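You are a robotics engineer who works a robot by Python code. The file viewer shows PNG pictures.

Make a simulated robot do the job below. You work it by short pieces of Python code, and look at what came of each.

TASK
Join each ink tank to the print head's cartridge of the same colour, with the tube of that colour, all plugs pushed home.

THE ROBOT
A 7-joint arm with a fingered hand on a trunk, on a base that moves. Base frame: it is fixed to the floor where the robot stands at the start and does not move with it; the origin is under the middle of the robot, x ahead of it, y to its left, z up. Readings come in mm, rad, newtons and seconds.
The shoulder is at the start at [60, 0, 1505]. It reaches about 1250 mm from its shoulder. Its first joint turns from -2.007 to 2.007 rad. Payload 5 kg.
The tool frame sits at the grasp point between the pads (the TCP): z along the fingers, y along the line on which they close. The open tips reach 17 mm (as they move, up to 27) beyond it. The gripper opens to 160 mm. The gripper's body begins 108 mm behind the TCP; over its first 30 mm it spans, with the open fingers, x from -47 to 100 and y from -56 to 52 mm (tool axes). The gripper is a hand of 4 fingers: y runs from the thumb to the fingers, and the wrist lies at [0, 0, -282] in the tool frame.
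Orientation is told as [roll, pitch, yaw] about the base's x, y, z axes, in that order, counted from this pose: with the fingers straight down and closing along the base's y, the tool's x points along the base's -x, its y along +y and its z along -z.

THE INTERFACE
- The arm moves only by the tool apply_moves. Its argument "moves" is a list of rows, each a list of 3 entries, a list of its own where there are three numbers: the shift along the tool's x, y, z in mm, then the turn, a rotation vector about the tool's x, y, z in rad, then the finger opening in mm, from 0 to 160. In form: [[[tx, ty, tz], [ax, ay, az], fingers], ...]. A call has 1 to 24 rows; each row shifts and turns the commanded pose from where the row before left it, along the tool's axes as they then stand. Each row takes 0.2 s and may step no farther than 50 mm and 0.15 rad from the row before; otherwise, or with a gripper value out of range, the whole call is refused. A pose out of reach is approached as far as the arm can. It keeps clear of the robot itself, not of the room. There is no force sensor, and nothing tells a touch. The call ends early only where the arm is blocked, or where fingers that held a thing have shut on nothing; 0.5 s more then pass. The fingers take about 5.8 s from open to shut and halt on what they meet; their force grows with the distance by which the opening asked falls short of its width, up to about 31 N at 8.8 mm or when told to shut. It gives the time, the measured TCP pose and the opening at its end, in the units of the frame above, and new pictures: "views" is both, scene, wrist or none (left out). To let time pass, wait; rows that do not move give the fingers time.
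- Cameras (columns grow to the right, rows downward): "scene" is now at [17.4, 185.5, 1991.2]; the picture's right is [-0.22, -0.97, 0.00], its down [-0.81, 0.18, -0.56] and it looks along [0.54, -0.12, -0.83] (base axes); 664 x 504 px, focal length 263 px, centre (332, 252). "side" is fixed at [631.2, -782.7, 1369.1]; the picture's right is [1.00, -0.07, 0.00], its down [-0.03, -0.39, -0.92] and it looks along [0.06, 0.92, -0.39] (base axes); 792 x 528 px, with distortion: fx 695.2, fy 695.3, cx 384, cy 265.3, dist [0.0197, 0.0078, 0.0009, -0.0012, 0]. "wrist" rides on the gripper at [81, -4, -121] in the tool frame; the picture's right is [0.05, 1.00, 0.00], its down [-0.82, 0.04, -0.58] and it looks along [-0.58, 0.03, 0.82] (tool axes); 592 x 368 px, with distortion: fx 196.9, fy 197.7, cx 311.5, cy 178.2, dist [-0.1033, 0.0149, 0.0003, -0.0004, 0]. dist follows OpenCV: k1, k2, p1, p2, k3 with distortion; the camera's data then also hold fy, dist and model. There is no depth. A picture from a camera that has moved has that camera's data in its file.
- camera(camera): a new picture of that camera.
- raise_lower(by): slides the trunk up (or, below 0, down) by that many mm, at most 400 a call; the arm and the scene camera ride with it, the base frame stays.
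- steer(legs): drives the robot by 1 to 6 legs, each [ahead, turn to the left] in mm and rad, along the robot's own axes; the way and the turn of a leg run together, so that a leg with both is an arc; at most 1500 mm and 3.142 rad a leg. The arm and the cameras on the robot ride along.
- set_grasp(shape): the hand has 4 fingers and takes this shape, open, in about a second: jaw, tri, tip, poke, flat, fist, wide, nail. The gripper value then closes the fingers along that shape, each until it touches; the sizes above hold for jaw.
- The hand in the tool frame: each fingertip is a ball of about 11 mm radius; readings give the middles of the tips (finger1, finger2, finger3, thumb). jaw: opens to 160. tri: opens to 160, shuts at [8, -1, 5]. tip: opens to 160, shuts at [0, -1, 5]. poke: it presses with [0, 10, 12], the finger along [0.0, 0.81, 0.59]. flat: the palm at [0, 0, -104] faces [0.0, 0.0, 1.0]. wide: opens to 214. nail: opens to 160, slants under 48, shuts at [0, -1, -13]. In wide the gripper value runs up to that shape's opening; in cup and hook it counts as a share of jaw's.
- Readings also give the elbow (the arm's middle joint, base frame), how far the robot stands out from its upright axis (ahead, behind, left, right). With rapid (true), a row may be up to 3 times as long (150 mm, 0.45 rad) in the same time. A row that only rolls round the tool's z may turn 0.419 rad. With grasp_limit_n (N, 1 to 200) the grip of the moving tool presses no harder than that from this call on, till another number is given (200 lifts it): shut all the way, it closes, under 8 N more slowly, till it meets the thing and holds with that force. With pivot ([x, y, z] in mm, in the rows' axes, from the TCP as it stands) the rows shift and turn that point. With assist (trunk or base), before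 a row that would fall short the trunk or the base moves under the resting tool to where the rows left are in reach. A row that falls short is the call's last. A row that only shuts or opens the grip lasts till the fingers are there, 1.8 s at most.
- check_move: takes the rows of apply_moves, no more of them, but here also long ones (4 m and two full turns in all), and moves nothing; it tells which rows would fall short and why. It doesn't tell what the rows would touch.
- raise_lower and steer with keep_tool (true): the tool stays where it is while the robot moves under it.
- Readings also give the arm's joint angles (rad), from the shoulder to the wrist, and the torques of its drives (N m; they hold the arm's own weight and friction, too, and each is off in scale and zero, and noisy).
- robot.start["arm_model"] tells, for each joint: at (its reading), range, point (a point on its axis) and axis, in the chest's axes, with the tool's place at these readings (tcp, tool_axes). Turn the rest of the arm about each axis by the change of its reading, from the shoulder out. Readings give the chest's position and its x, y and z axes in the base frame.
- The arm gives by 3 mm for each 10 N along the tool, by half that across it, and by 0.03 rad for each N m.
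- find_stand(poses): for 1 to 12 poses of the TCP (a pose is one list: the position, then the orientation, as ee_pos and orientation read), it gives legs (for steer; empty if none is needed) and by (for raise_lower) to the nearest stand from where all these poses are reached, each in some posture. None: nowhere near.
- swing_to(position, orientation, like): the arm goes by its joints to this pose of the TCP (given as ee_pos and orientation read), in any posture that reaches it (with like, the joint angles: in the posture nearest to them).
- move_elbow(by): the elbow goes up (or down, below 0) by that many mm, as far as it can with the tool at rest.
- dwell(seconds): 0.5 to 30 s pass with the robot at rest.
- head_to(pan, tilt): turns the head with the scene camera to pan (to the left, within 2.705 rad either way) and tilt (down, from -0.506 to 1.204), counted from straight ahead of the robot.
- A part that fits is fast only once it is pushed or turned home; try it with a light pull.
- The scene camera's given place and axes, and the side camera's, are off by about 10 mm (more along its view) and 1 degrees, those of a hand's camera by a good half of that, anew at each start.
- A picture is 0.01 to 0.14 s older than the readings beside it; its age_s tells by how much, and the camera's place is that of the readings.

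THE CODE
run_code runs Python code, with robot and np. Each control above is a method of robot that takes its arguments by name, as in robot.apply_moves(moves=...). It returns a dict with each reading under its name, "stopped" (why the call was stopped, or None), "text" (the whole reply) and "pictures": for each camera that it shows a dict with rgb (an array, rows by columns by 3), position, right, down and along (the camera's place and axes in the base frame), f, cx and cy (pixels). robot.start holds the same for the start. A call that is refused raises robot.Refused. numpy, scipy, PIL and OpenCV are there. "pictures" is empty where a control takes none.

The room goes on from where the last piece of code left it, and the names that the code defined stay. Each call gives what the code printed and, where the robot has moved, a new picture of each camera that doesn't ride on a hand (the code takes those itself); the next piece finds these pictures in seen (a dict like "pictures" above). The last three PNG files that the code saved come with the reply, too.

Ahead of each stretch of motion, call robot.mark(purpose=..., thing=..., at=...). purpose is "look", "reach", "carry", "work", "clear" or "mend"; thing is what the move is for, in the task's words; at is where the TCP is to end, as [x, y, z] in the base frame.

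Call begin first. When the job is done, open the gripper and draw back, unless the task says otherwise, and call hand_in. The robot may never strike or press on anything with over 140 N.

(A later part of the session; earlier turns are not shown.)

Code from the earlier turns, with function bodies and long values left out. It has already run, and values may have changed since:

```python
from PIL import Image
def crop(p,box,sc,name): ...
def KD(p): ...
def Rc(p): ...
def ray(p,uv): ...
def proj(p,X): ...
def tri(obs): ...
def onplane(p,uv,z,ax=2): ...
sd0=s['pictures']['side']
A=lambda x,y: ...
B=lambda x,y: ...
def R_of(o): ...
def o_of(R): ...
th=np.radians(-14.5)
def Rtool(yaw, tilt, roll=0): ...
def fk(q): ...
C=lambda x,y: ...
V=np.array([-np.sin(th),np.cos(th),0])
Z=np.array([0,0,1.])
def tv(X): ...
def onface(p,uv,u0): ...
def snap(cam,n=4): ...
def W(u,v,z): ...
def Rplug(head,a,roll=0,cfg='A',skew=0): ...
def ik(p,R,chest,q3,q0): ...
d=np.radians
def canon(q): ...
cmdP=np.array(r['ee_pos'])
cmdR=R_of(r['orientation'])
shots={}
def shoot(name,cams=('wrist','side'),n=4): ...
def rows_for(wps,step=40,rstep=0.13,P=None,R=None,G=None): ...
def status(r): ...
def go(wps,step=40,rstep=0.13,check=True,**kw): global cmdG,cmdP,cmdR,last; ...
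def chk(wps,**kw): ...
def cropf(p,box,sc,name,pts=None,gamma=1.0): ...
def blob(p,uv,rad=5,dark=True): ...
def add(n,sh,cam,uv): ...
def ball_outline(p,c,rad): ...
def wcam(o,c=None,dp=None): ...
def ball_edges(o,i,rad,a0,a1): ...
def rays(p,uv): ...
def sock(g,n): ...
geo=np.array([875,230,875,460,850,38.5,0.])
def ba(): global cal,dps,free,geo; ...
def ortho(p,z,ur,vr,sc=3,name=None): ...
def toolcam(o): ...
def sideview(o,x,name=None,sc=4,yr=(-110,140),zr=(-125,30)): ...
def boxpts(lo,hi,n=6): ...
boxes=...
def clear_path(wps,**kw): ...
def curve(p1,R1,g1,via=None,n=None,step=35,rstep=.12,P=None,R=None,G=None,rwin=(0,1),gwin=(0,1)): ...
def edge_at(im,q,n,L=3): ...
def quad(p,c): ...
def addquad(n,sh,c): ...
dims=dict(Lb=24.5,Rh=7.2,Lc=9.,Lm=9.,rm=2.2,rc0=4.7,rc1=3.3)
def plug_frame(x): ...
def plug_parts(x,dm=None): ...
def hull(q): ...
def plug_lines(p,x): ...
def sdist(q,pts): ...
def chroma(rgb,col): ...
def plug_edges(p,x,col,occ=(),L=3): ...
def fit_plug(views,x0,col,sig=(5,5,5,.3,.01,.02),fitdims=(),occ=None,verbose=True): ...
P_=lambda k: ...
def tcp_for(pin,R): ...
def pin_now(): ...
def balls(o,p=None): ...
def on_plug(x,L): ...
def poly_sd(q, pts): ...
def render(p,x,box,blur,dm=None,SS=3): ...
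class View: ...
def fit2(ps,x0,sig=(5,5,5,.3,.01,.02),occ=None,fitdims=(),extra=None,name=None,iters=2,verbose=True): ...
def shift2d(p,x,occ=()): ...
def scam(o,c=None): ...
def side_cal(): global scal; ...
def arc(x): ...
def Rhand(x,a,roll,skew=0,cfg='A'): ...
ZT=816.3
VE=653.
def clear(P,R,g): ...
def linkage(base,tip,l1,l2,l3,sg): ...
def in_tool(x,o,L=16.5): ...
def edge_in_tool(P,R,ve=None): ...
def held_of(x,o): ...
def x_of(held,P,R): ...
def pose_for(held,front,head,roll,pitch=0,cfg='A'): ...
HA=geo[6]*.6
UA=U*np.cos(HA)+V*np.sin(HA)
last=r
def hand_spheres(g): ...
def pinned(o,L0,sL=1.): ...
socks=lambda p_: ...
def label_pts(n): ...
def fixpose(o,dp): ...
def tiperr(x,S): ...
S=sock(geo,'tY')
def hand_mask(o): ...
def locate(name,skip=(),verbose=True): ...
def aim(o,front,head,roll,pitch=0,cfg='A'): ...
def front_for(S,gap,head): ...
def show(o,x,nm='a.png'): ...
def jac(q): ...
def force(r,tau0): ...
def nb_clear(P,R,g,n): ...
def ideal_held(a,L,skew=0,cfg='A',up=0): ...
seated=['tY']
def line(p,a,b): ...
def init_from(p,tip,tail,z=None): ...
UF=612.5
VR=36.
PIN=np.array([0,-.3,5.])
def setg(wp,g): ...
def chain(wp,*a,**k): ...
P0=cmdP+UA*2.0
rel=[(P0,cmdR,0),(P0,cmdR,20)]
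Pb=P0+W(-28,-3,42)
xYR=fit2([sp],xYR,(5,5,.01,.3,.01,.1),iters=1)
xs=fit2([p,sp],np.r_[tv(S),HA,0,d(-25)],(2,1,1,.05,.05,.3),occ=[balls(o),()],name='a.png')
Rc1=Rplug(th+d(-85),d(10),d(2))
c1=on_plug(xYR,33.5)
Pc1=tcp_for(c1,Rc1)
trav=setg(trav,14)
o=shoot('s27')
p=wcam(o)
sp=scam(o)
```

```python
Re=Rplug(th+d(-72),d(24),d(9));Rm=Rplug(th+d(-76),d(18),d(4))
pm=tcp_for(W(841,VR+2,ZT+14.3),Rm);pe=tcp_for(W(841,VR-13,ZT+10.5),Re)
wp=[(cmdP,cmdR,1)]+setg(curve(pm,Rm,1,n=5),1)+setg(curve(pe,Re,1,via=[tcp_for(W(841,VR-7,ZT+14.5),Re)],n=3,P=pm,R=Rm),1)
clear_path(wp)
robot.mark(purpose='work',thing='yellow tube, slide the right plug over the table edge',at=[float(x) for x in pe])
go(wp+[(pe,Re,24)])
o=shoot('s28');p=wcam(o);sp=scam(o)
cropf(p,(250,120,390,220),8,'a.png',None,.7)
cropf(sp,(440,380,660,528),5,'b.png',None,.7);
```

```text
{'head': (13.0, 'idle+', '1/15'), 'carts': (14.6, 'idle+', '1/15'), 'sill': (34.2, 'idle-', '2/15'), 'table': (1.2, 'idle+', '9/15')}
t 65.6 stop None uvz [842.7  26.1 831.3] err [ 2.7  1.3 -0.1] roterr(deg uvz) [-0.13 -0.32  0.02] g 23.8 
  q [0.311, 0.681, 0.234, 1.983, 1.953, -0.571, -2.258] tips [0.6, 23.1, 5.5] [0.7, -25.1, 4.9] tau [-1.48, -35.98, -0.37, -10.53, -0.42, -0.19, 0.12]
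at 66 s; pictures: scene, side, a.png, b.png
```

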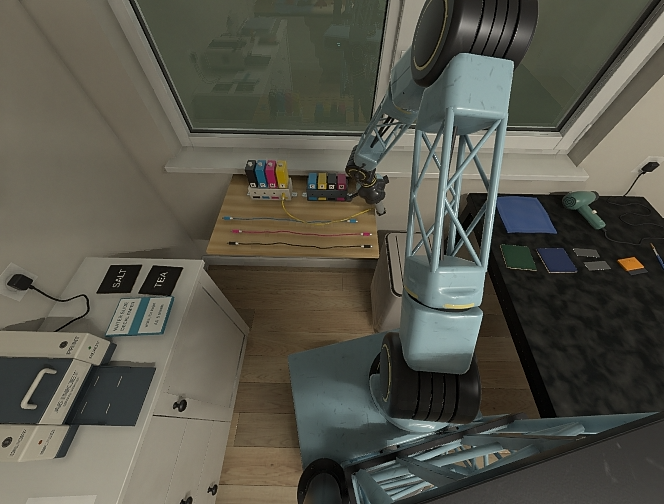

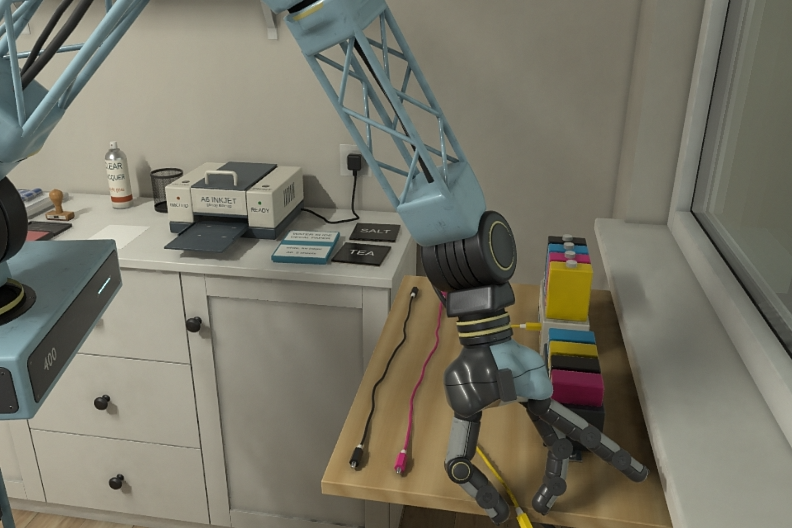

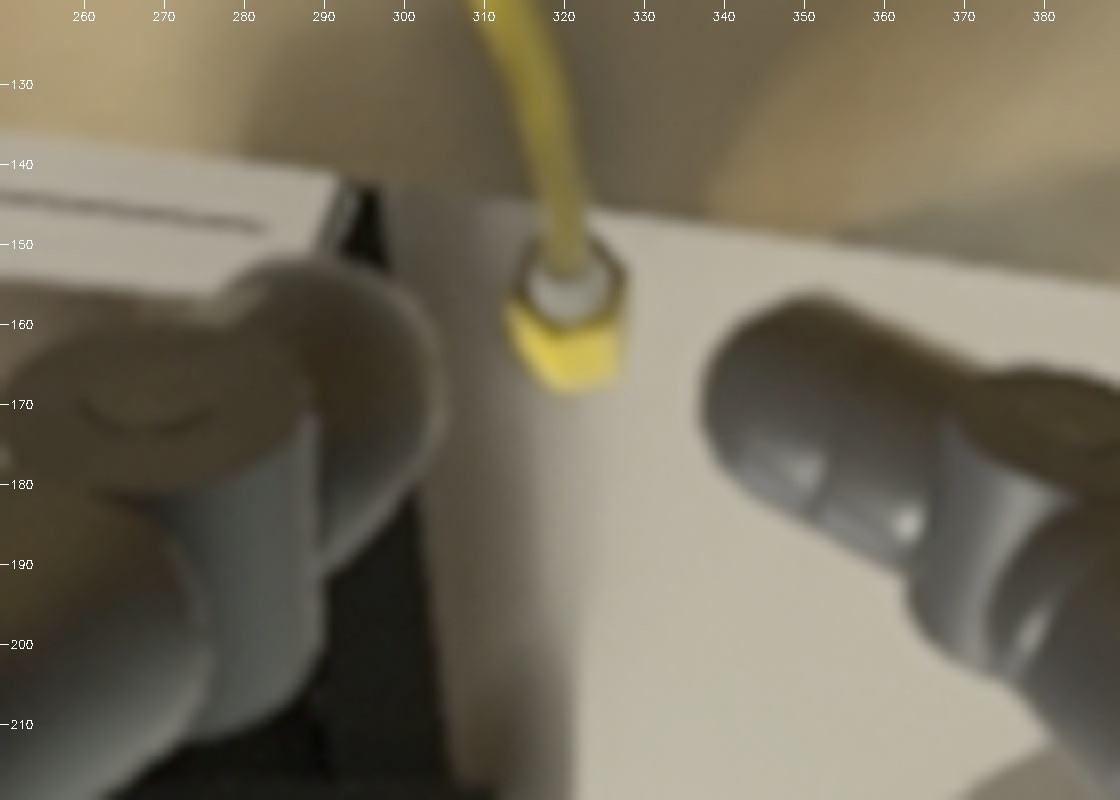

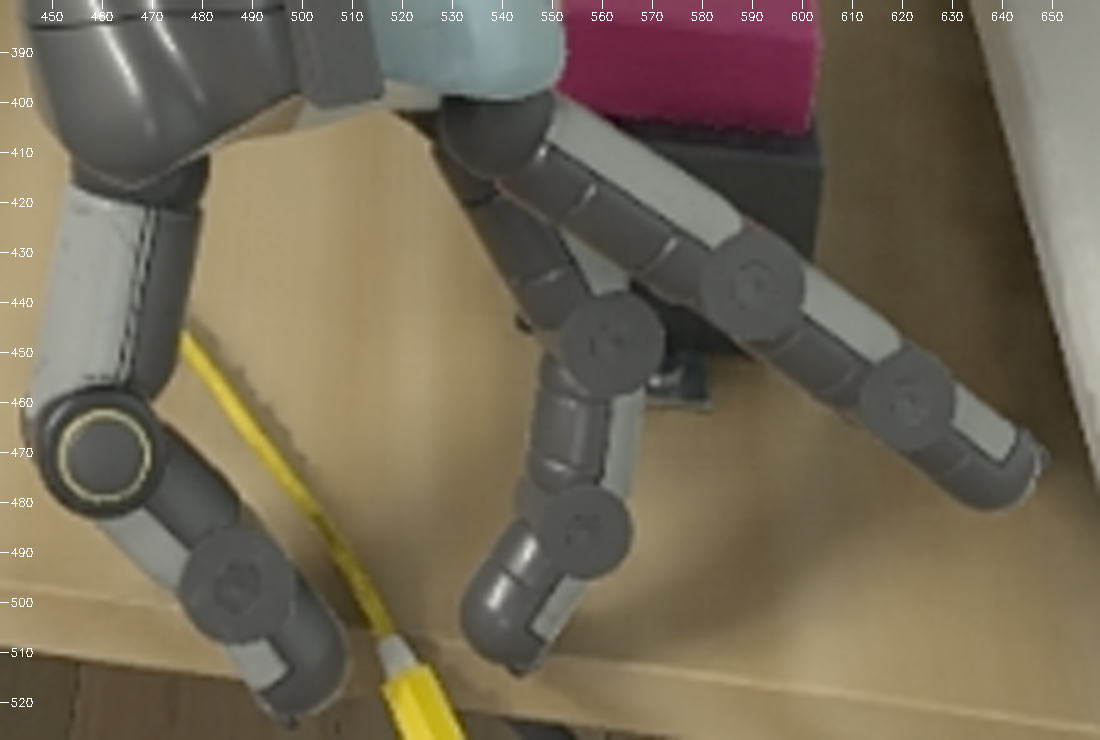

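```python
def hang_init(p,sp,wuv,suv,head,pitch=d(-22),roll=d(20)):
    X,e=tri([(p,wuv),(sp,suv)]);x=np.r_[tv(X),head,pitch,roll];x[:3]=tv(on_plug(x,-31.9));print('collar end',tv(X),e);return x
x28=fit2([p,sp],hang_init(p,sp,(320,152),(517.5,507.5),d(-72)),(5,5,5,.3,.3,.6),occ=[balls(o),()],name='a.png',iters=3)
print('rear',tv(on_plug(x28,23.7)));in_tool(x28,o)
def grasp_opts(x,opts,cfg='A',ve=None):
    for a_,r_,L,sk in opts:
        R=Rhand(x,d(a_),d(r_),d(sk),cfg);P=tcp_for(on_plug(x,L),R);sg=1 if cfg=='A' else -1
        print(a_,r_,L,sk,'edge x',[float(e[0]*sg) for e in edge_in_tool(P,R,ve)],'idle h',[round(float((P+R@np.array(t))[2]-ZT),1) for t in ([30*sg,123,-13],[30*sg,110,-4],[30*sg,95,5])],{k:v for k,v in clear(P,R,22).items() if v[0]<15})
grasp_opts(x28,[(40,10,17,2),(40,14,17,2),(40,18,17,2),(43,16,17,3)],ve=VR)
for a_ in (36,40,43):
    for r_ in (10,20,28):
        P1,R1=pose_for(ideal_held(d(a_),17.5,d(2.5)),sock(geo,'hY'),HA,d(r_));print(a_,r_,{k:v for k,v in clear(P1,R1,0).items() if v[0]<10})
```

```text
collar end [840.839  32.85  816.389] [0.32197306932573955, 0.3219730693256693]
uvz [855.56   5.51 804.05] hpr [-61.5 -21.3  51.7] [] sd [0.08 0.15 0.18] [0.3 0.5 0.7] rms 7.4
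rear [845.011  24.904 812.671]
L 28.9  axis offset: y -1.5 up -13.0  tilt 47.1 skew -6.2
40 10 17 2 edge x [35.3, 31.0, 26.7, 7.4, 1.0] idle h [22.8, 12.1, 1.1] {'sill': (12.0, 'idle-'), 'table': (-6.2, 'fing2')}
40 14 17 2 edge x [33.2, 29.4, 25.5, 8.3, 2.5] idle h [30.6, 19.2, 7.4] {'sill': (14.2, 'idle-'), 'table': (-4.7, 'fing2')}
40 18 17 2 edge x [31.2, 27.8, 24.4, 9.1, 4.0] idle h [38.3, 26.3, 13.6] {'table': (-3.2, 'fing2')}
43 16 17 3 edge x [31.4, 27.8, 24.3, 8.3, 3.0] idle h [33.3, 21.7, 9.5] {'table': (-4.3, 'fing2')}
36 10 {'head': (4.3, 'thumb2')}
36 20 {'head': (4.3, 'thumb2'), 'carts': (9.7, 'idle-')}
36 28 {'head': (4.3, 'thumb2'), 'carts': (9.4, 'idle-')}
40 10 {'head': (4.3, 'thumb2')}
40 20 {'head': (4.3, 'thumb2')}
40 28 {'head': (4.3, 'thumb2')}
43 10 {'head': (4.4, 'thumb2')}
43 20 {'head': (4.3, 'thumb2')}
43 28 {'head': (4.3, 'thumb2')}
at 66 s; pictures: a.png
```

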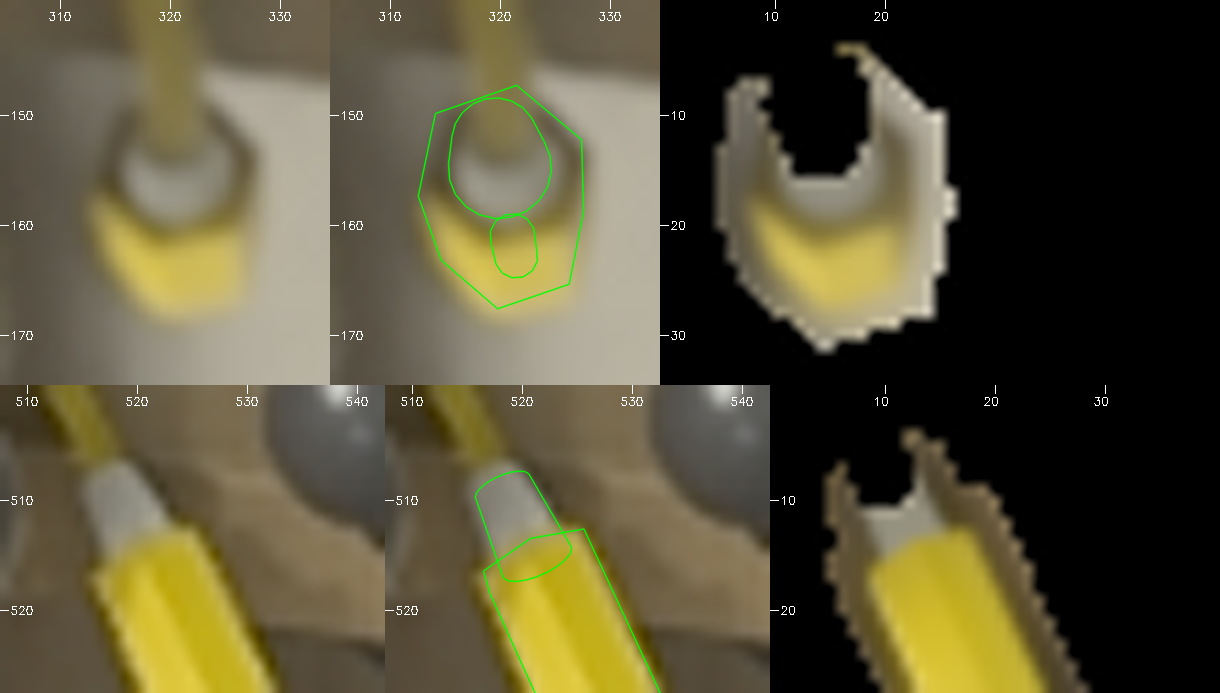

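```python
grasp_opts(x28,[(36,24,17,0),(36,28,17,0),(32,26,17,-1),(34,30,17.5,-1),(30,24,17,-2)],ve=VR)
for a_ in (30,34):
    for r_ in (15,22,28):
        P1,R1=pose_for(ideal_held(d(a_),17,d(-1)),sock(geo,'hY'),HA,d(r_));print(a_,r_,{k:v for k,v in clear(P1,R1,0).items() if v[0]<10})
```

```text
36 24 17 0 edge x [29.0, 26.2, 23.4, 10.9, 6.7] idle h [50.7, 37.7, 23.9] {'table': (-0.7, 'fing2')}
36 28 17 0 edge x [27.3, 24.9, 22.5, 11.6, 7.9] idle h [58.0, 44.4, 29.9] {'table': (0.5, 'fing2')}
32 26 17 -1 edge x [29.5, 26.8, 24.0, 11.5, 7.3] idle h [55.9, 42.6, 28.4] {'table': (0.2, 'fing2')}
34 30 17.5 -1 edge x [26.5, 24.3, 22.0, 11.7, 8.3] idle h [62.2, 48.4, 33.6] {'table': (0.9, 'fing2')}
30 24 17 -2 edge x [30.4, 27.5, 24.5, 11.4, 7.0] idle h [52.7, 39.7, 25.8] {'table': (-0.1, 'fing2')}
30 15 {'head': (4.7, 'thumb2'), 'carts': (4.7, 'idle-')}
30 22 {'head': (4.7, 'thumb2'), 'carts': (4.0, 'idle-')}
30 28 {'head': (4.7, 'thumb2'), 'carts': (6.1, 'idle-')}
34 15 {'head': (4.8, 'thumb2'), 'carts': (6.7, 'idle-')}
34 22 {'head': (4.8, 'thumb2'), 'carts': (5.2, 'idle-')}
34 28 {'head': (4.8, 'thumb2'), 'carts': (6.7, 'idle-')}
at 66 s; pictures: none, as the robot has not moved
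```

```python
Rg=Rhand(x28,d(34),d(28),d(-1));tgt=tcp_for(on_plug(x28,16.5),Rg)
wp=setg(curve(tgt,Rg,19,via=[tgt+W(0,0,11)],n=5,rwin=(0,.8)),19);clear_path(wp)
robot.mark(purpose='reach',thing='yellow tube, right plug',at=[float(x) for x in tgt])
go(wp)
o=shoot('s29');p=wcam(o);sp=scam(o)
def axial_prior(x0,s_=1.):
    c0,R_=plug_frame(x0);return lambda x:(W(*x[:3])-c0)@R_[:,0]/s_
x29=fit2([p],x28,(5,5,5,.03,.03,.2),occ=[balls(o)],extra=axial_prior(x28,.7),name='a.png');in_tool(x29,o)
cropf(p,(250,120,390,220),8,'b.png',[proj(p,o['P']+o['R']@PIN)],.7)
cropf(sp,(440,380,660,528),5,'c.png',balls(o,sp),.7);
```

```text
{'sill': (15.8, 'idle-', '1/12'), 'table': (1.3, 'fing2', '12/12')}
t 67.2 stop None uvz [847.9  19.6 814.1] err [ 1.7  0.3 -0.5] roterr(deg uvz) [0.03 0.01 0.06] g 18.6 
  q [0.513, 0.667, 0.283, 2.115, 1.056, -0.206, -1.421] tips [1.0, 19.6, 7.2] [-0.1, -22.6, 4.0] tau [-1.29, -34.16, 0.82, -9.17, -0.19, -0.25, 0.13]
uvz [855.97   5.16 803.76] hpr [-60.9 -21.3  54.3] [] sd [0.29 0.31 0.33] [0.4 0.5 1.5] rms 5.85
L 16.4  axis offset: y -1.3 up 0.9  tilt 34.1 skew -1.5
at 67 s; pictures: scene, side, a.png, b.png, c.png
```

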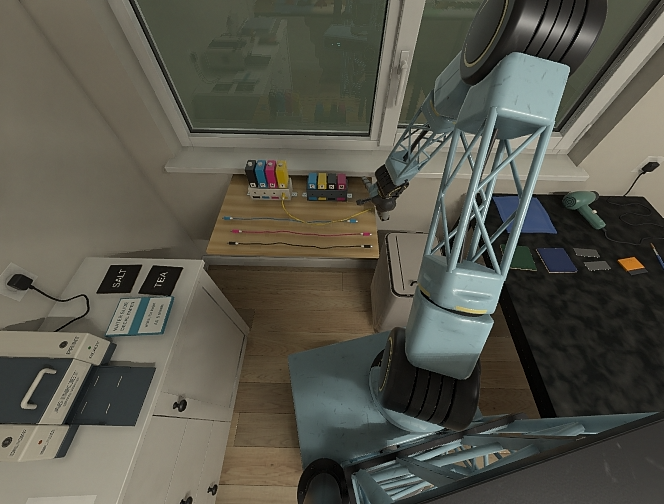

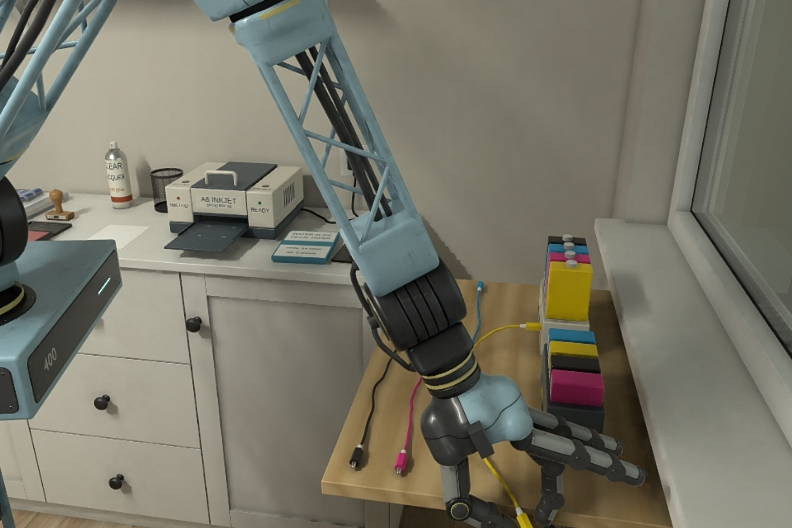

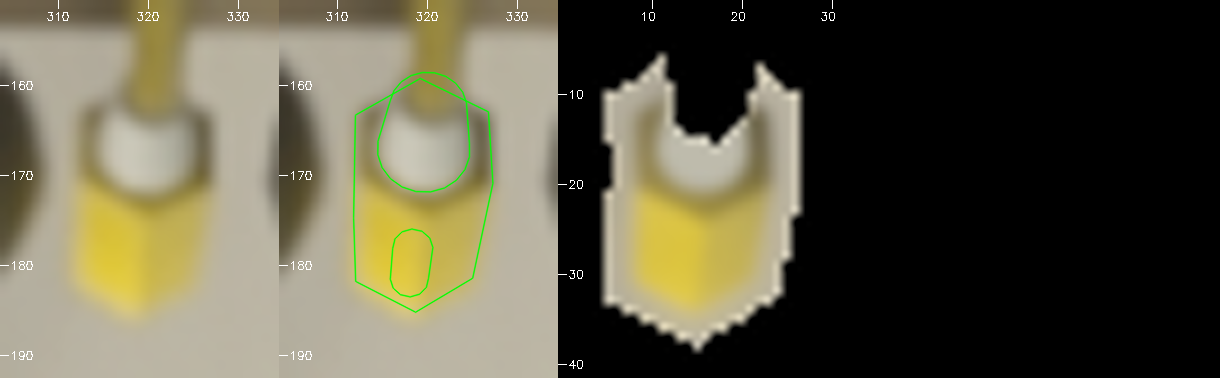

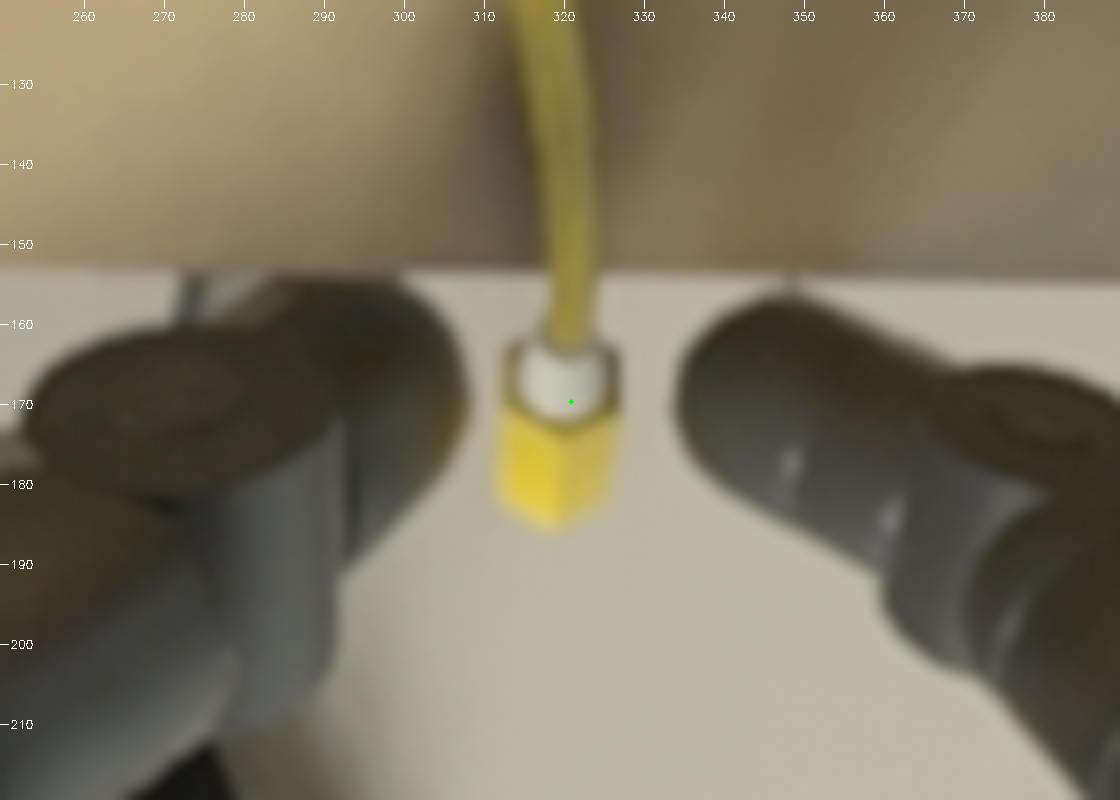

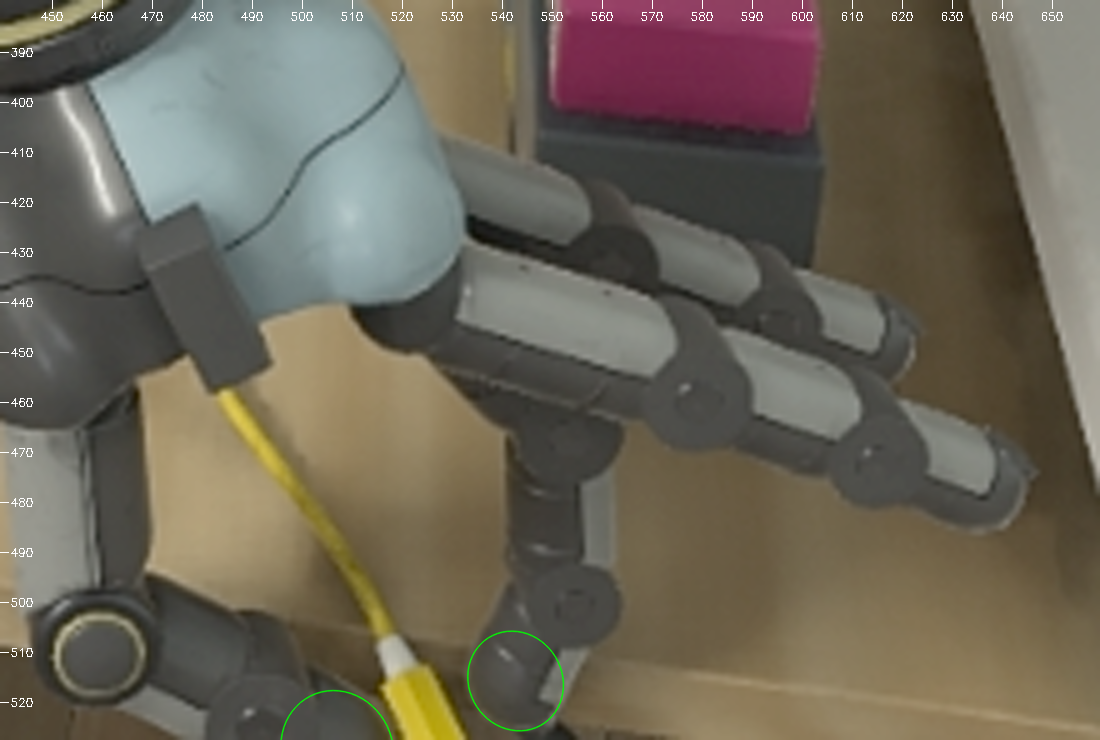

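```python
go([(cmdP,None,0)])
o=shoot('s30',('wrist',));p=wcam(o);PIN=np.array([0,-.3,5.])
def pads(o,p=None): return [ball_outline(p or wcam(o),o['P']+o['R']@(o['tips'][i]+[0,dy,0]),rr) for i,rr,dy in ((1,9.6,.6),(3,11.6,-.6))]
def pinned(o,L0,sL=1.):
    def ex(x):
        c,R=plug_frame(x);e=o['R'].T@R[:,0];ct=o['R'].T@(c-o['P']);Lp=(ct-PIN)@e;off=ct-e*Lp-PIN
        return np.array([(off[1]+.3)/.7,(Lp-L0)/sL])
    return ex
x30=fit2([p],x_of(held_of(x29,shots['s29']),o['P'],o['R']),(5,5,5,.02,.02,.15),occ=[pads(o)],extra=pinned(o,16.5),name='a.png');in_tool(x30,o)
held=held_of(x30,o);S=sock(geo,'hY')
Pp,Rp=pose_for(held,S-UA*21,HA,d(14))
wp=setg(curve(Pp,Rp,0,via=[cmdP+W(0,-5,80),W(790,90,950),W(790,245,915)],rwin=(.1,.9),step=28),0)
clear_path(wp);chk(wp)
```

```text
t 68.5 stop None uvz [847.9  19.7 814.2] err [ 1.7  0.4 -0.4] roterr(deg uvz) [0.03 0.01 0.06] g 9.9 
  q [0.515, 0.667, 0.284, 2.115, 1.056, -0.206, -1.421] tips [0.2, 12.7, 5.5] [0.4, -16.0, 2.7] tau [-1.42, -34.53, 0.55, -9.14, -0.15, -0.35, 0.06]
uvz [858.14   3.72 804.32] hpr [-60.4 -20.7  55.8] [] sd [0.33 0.41 0.37] [0.5 0.6 1.6] rms 7.21
L 18.5  axis offset: y 0.1 up 1.4  tilt 33.8 skew -2.2
{'tankholder': (38.8, 'idle-', '49/49'), 'head': (22.9, 'idle-', '49/49'), 'carts': (11.1, 'idle+', '17/49'), 'sill': (37.8, 'idle-', '1/49'), 'table': (3.7, 'fing2', '1/49')}
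16 rows
every row is in reach
fingertips at the last pose, as now bent (base frame): [[873.0, 148.0, 872.0], [873.0, 46.0, 857.0], [919.0, 128.0, 905.0], [864.0, 19.0, 851.0]]
at 69 s; pictures: scene, side, a.png
```

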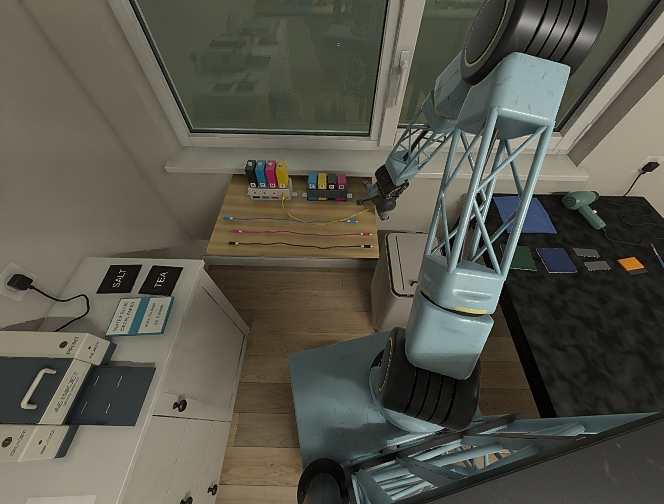

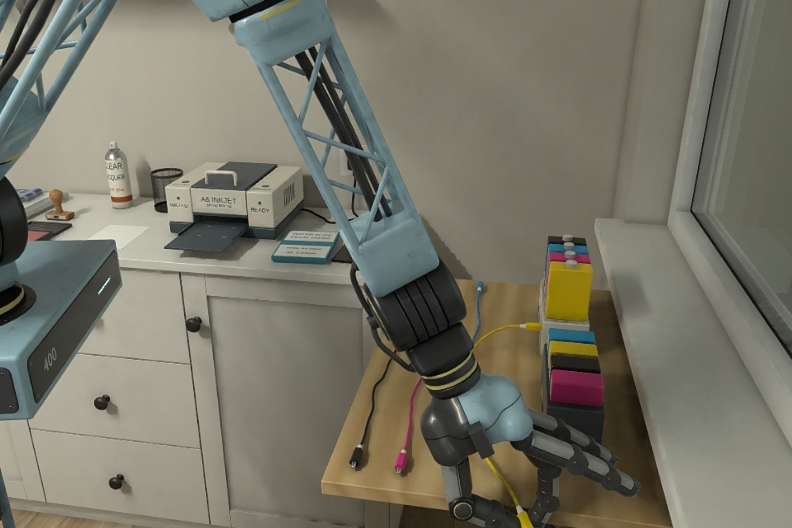

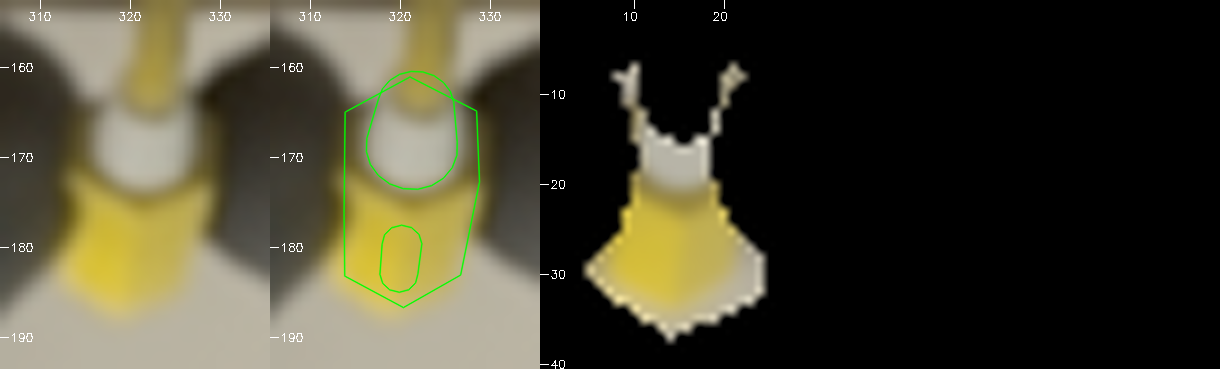

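```python
wp=setg(curve(Pp,Rp,0,via=[cmdP+W(-5,-8,85),W(775,90,955),W(790,245,915)],rwin=(.1,.9),step=28),0)
_cp=clear_path
def clear_path(wps):
    _,poses=rows_for(wps,8,.04);best={}
    for j,(P,R,g) in enumerate(poses):
        for gg in ([g] if g>=2 else [g,8]):
            c=clear(P,R,gg);c.update({n:nb_clear(P,R,gg,n) for n in seated})
            for n,v in c.items():
                if n not in best or v[0]<best[n][0]: best[n]=v+(f'{j+1}/{len(poses)}',)
    print({n:v for n,v in best.items() if v[0]<30});return best
b=clear_path(wp);assert b['carts'][0]>8
robot.mark(purpose='carry',thing='yellow tube, right plug to the yellow cartridge',at=[float(x) for x in Pp+UA*21])
go(wp);tau0=np.array(last['joint torques'])
shoot('s31');o=locate('s31',skip=('hY','tY'));p=wcam(o);sp=scam(o);x=x_of(held,o['P'],o['R']);tiperr(x,S);show(o,x)
cropf(p,(0,0,592,368),2,'b.png',socks(p),.7);
```

```text
{'tanks': (26.2, 'idle-', '49/49'), 'head': (22.9, 'idle-', '49/49'), 'carts': (15.8, 'idle+', '16/49'), 'sill': (22.6, 'idle-', '1/49'), 'table': (4.1, 'fing2', '1/49'), 'tY': (29.9, 'idle+', '49/49')}
t 72.2 stop None uvz [831.1 251.3 856.8] err [ 1.8  2.1 -1.2] roterr(deg uvz) [ 0.18  0.06 -0.08] g 9.9 
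  q [0.283, 0.623, 0.391, 2.175, 0.599, -0.304, -1.864] tips [0.2, 12.7, 5.5] [0.4, -16.0, 2.7] tau [-1.17, -33.25, 1.46, -9.38, -0.2, -0.72, 0.12]
located ['tC', 'LtC', 'tK', 'LtK', 'LhY', 'LhK'] dp [-0.73 -1.59  0.1 ] [0.15 0.01 0.11] rms 0.21
tip-socket [-10.98   0.63  -1.15] front-socket [-19.88   0.68  -1.14] head,pitch [-0.3 -0.1]
at 72 s; pictures: scene, side, a.png, b.png
```

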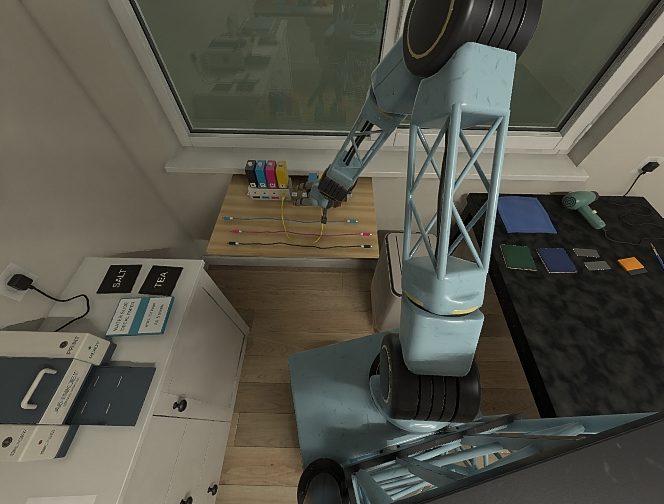

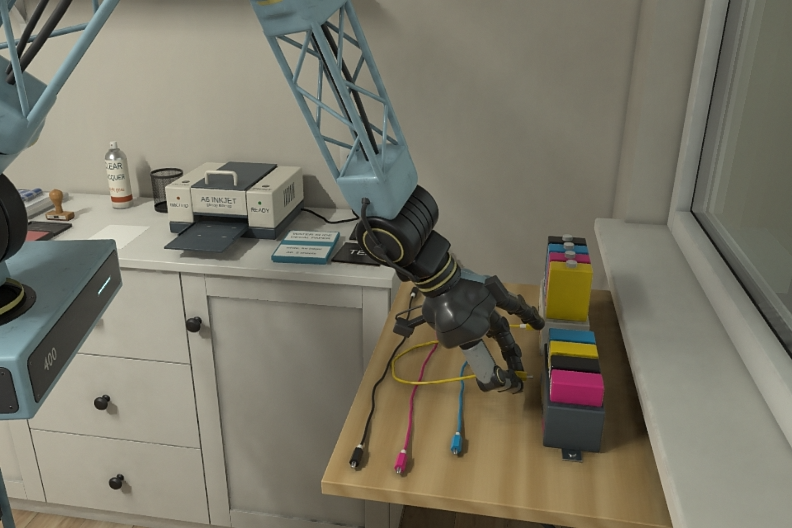

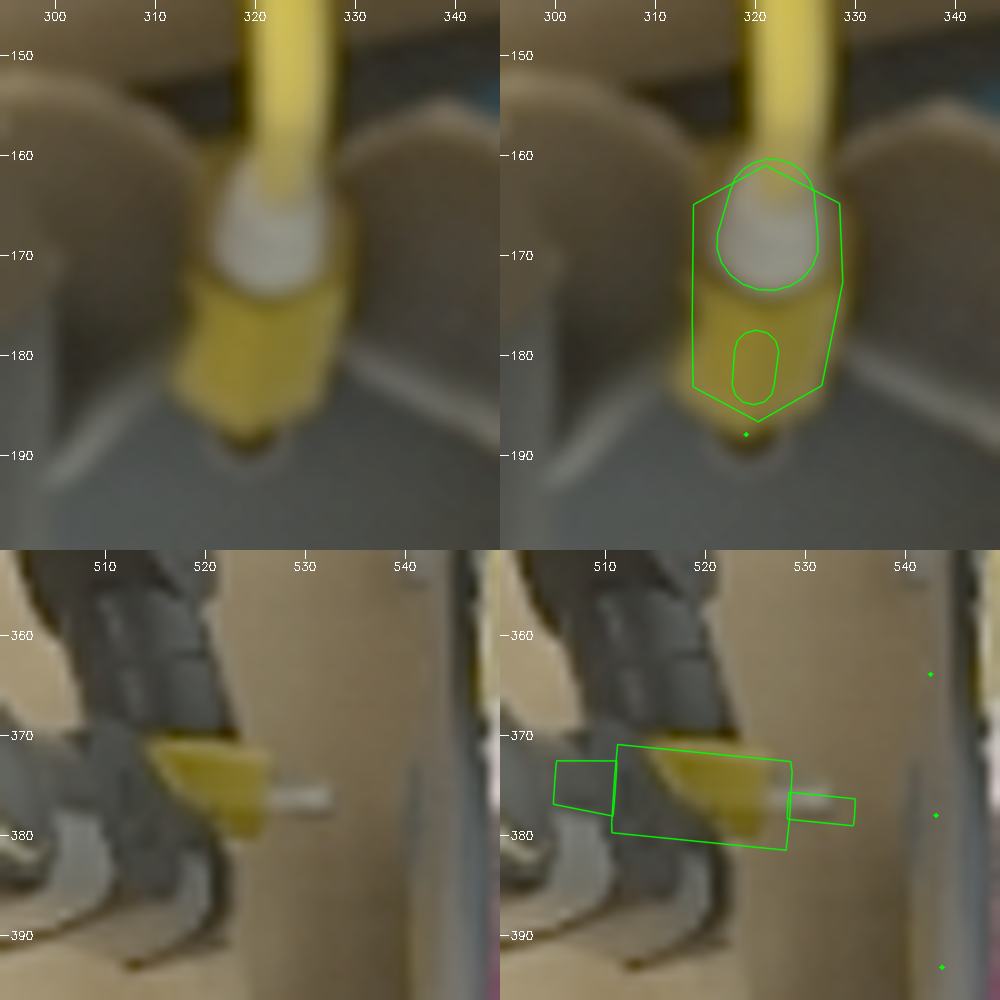

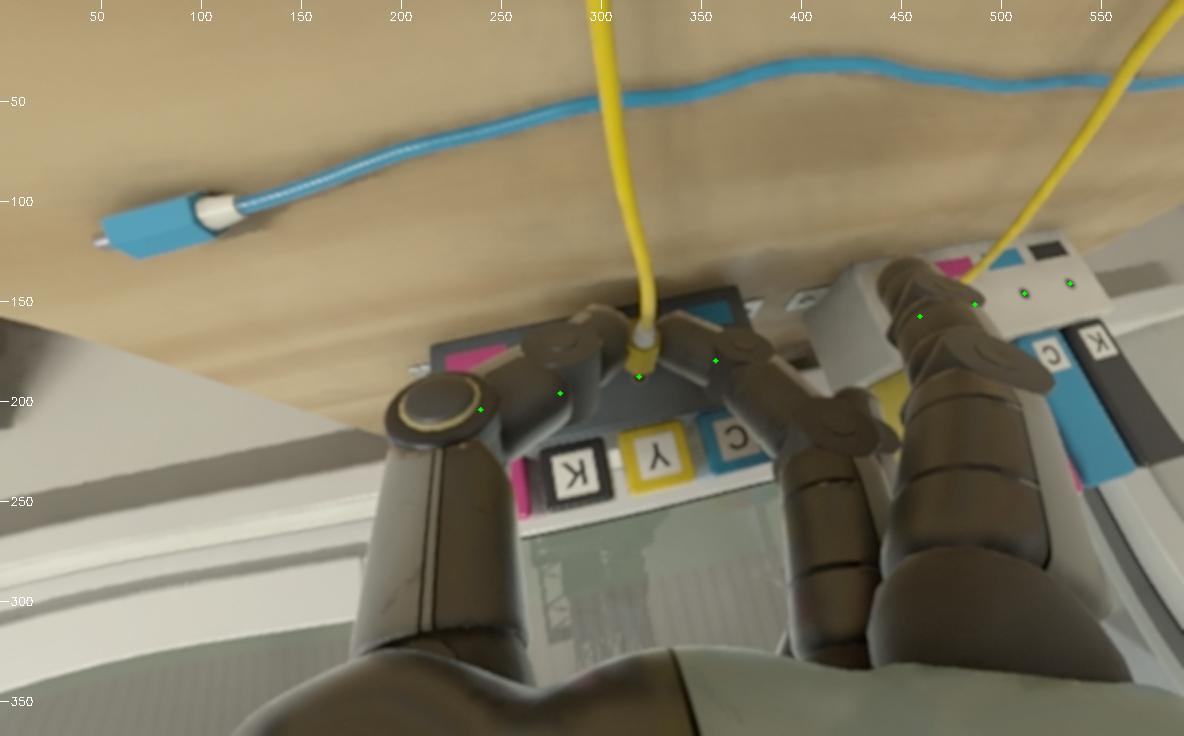

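```python
def side_occ(o,sp,x):
    S_,N=hand_spheres(0);out=[];dpl=np.linalg.norm(on_plug(x,5)-sp['position'])
    for nm,i in (('idle+',0),('idle-',2)):
        t=np.linspace(0,1,12)[:,None];S_[N==nm,:3]=np.array([o['tips'][i][0],32,-104])*(1-t)+o['tips'][i]*t
    for s_,n in zip(S_,N):
        if n[:4] in('thum','knuc','fing','idle'):
            c=o['P']+o['R']@s_[:3]
            if np.linalg.norm(c-sp['position'])<dpl: out.append(ball_outline(sp,c,s_[3]-1.))
    return out
def pinned(o,L0,sL=1.):
    def ex(x):
        c,R=plug_frame(x);e=o['R'].T@R[:,0];ct=o['R'].T@(c-o['P']);Lp=(ct-PIN)@e;off=ct-e*Lp-PIN
        return np.array([(off[1])/1.,(Lp-L0)/sL])
    return ex
x0=x.copy();x0[0]-=2.8;x0[2]+=1.5;x0[1]-=.5;x0[3]-=.03
xa=fit2([p,sp],x0,(5,5,5,.1,.1,.2),occ=[pads(o),side_occ(o,sp,x0)],extra=pinned(o,16,2),name='a.png',iters=3);in_tool(xa,o);tiperr(xa,S)
xb=fit2([p],xa,(.1,5,5,.1,.1,.2),occ=[pads(o)],name='b.png',iters=2);in_tool(xb,o);tiperr(xb,S)
```

```text
uvz [848.43 248.87 856.54] hpr [-2.7  2.3 48.8] [] sd [0.24 0.22 0.17] [0.5 0.5 2.6] rms 5.76
L 15.5  axis offset: y 0.1 up 3.2  tilt 30.9 skew -0.4
tip-socket [-14.15  -0.83   1.6 ] front-socket [-23.03  -0.41   1.25] head,pitch [-2.7  2.3]
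uvz [848.42 248.82 856.47] hpr [-2.7  2.2 48.4] [] sd [0.1  0.24 0.25] [0.6 0.6 3.4] rms 3.25
L 15.5  axis offset: y 0.0 up 3.2  tilt 31.0 skew -0.3
tip-socket [-14.15  -0.89   1.52] front-socket [-23.03  -0.47   1.18] head,pitch [-2.7  2.2]
at 72 s; pictures: a.png, b.png
```

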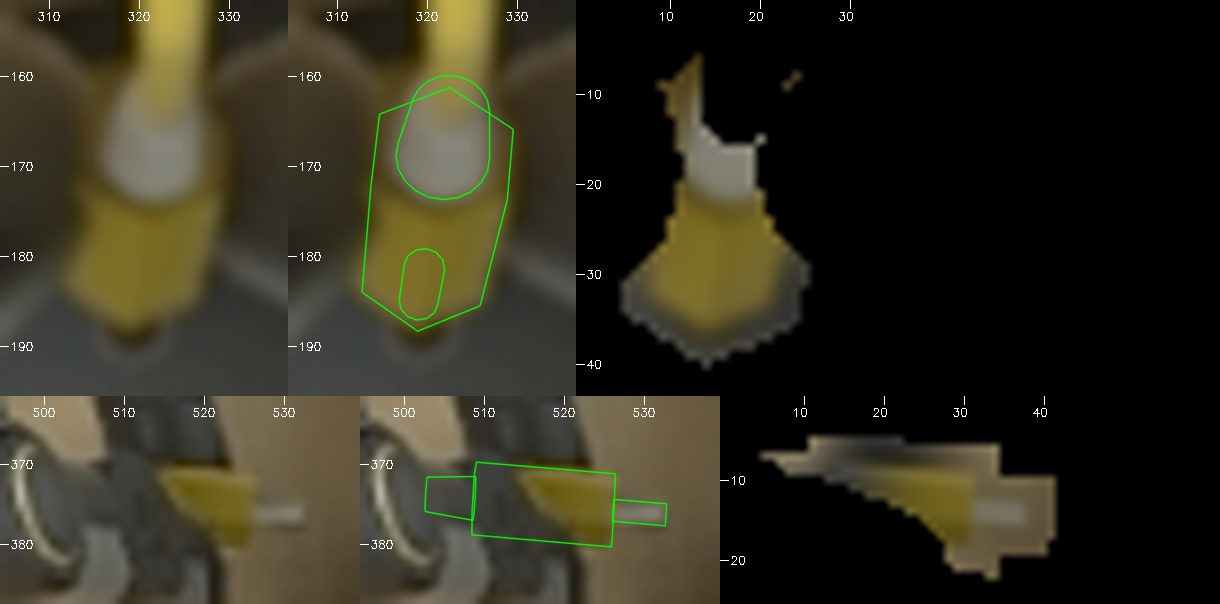

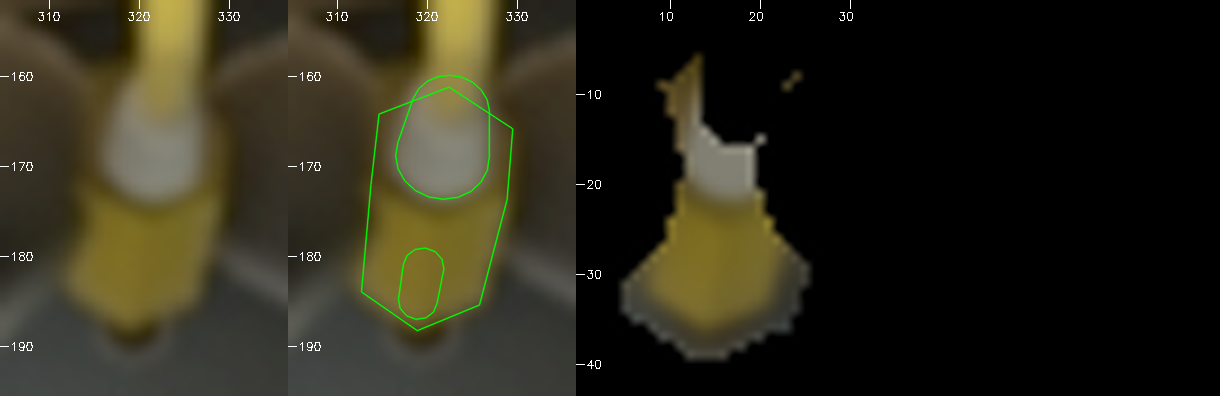

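```python
held=held_of(xa,o)
P1,R1=aim(o,front_for(S,2,HA),HA,d(14));print(tv(P1-cmdP))
go(setg(curve(P1,R1,0,n=4),0));tau0=np.array(last['joint torques'])
shoot('s32');o=locate('s32',skip=('hY','tY'));p=wcam(o);sp=scam(o);x=x_of(held,o['P'],o['R']);t=tiperr(x,S);show(o,x)
print({k:v for k,v in clear(o['P']+UA*11,o['R'],0).items() if v[0]<10},last['fingertips'])
```

```text
[12.144 -0.266 -0.518]
t 73.4 stop None uvz [843.2 250.1 856.2] err [ 1.9  1.2 -1.3] roterr(deg uvz) [-0.08 -0.07  0.07] g 9.9 
  q [0.258, 0.623, 0.342, 2.124, 0.602, -0.202, -1.908] tips [0.2, 12.7, 5.5] [0.4, -16.0, 2.7] tau [-1.67, -34.45, 0.56, -10.1, -0.02, -0.61, 0.08]
located ['tC', 'LtC', 'tK', 'LtK', 'LhY', 'LhK'] dp [-0.93 -0.87  0.64] [ 0.19 -0.01  0.13] rms 0.31
tip-socket [-2.16 -0.11  0.53] front-socket [-11.06  -0.09   0.5 ] head,pitch [-0.1  0.2]
{'head': (3.1, 'thumb2'), 'carts': (4.7, 'idle-')} [[29.9, 94.8, 5.6], [0.2, 12.7, 5.5], [-29.7, 97.1, 3.9], [0.4, -16.0, 2.7]]
at 73 s; pictures: scene, side, a.png
```

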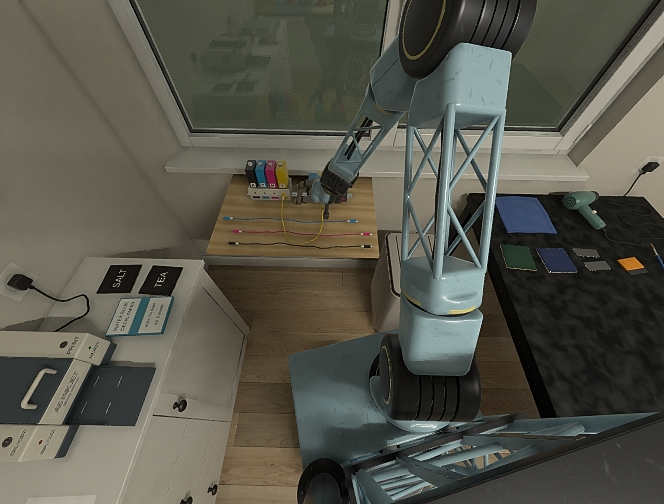

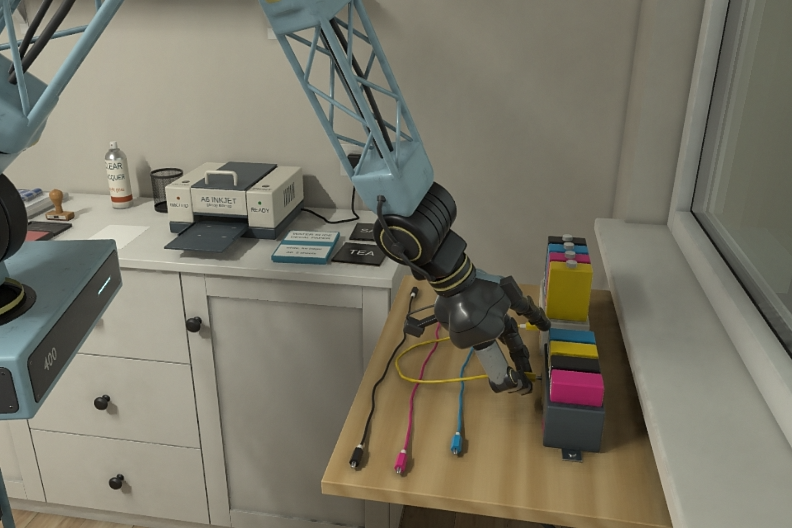

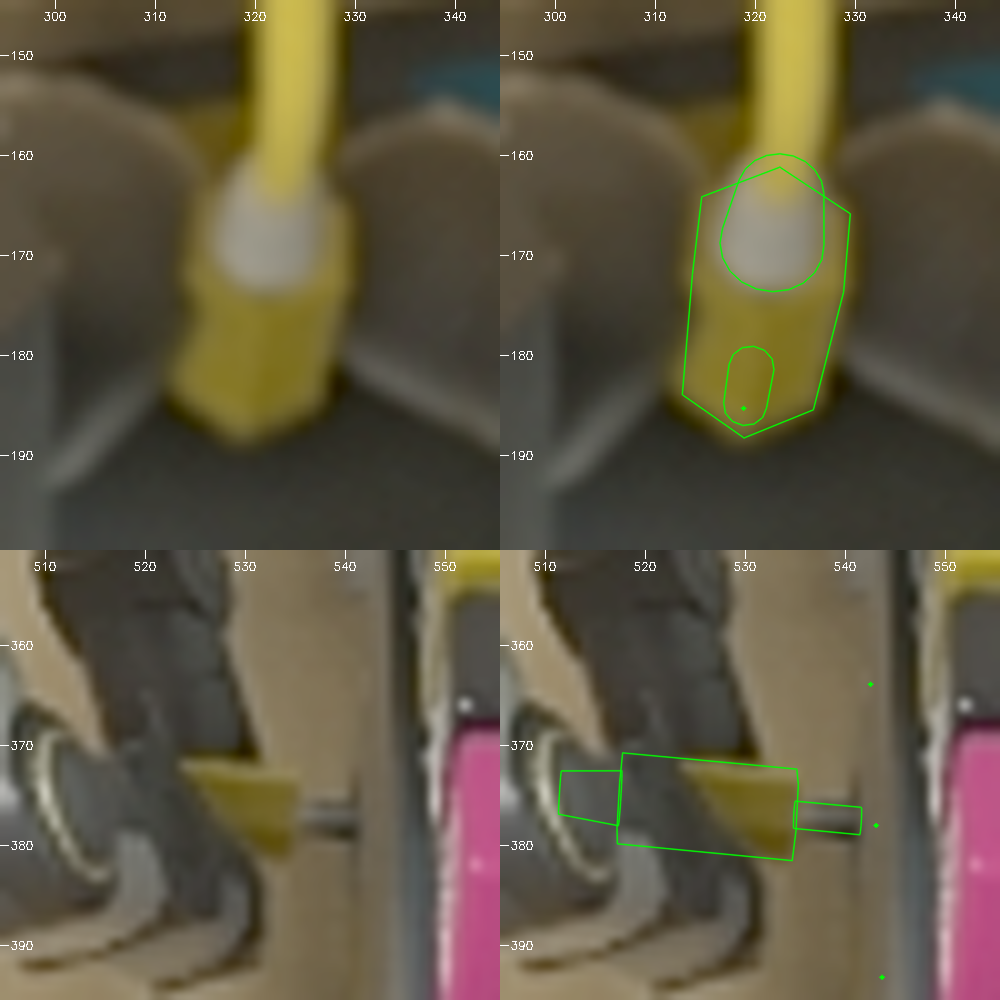

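```python
def sidecrop(names,S,nm='b.png'):
    c=proj(scam(sd0),S).astype(int);Image.fromarray(np.hstack([cropf(shots[k]['side'],(c[0]-18,c[1]-12,c[0]+8,c[1]+12),18,None,[proj(scam(sd0),S)],.6) for k in names])).save(nm)
robot.mark(purpose='work',thing='yellow tube, push the plug into the yellow cartridge',at=[float(x) for x in cmdP+UA*11])
Pa=cmdP+UA*2-Z*.5+V*.1
go([(Pa,None,0),(Pa+UA*14,None,0,2.4)]);force(last,tau0)
shoot('s33');o=locate('s33',skip=('hY','tY'));x=x_of(held,o['P'],o['R']);tiperr(x,S);show(o,x);sidecrop(['s32','s33'],S)
```

```text
t 75.1 stop None uvz [856.  249.5 856.9] err [-1.3  0.6 -0.1] roterr(deg uvz) [-0.02 -0.02  0.27] g 10.0 
  q [0.241, 0.634, 0.316, 2.093, 0.606, -0.175, -1.913] tips [0.2, 12.7, 5.5] [0.4, -16.0, 2.7] tau [0.8, -37.3, -1.02, -17.07, -0.09, -3.07, 0.14]
force on world uvz [10.7 -0.   0.3]
located ['tM', 'tC', 'LtC', 'tK', 'LtK', 'LhY', 'LhK'] dp [-1.93  0.04 -0.38] [0.13 0.03 0.05] rms 0.27
tip-socket [9.6  0.24 0.16] front-socket [0.7  0.24 0.15] head,pitch [0.  0.1]
at 75 s; pictures: scene, side, a.png, b.png
```

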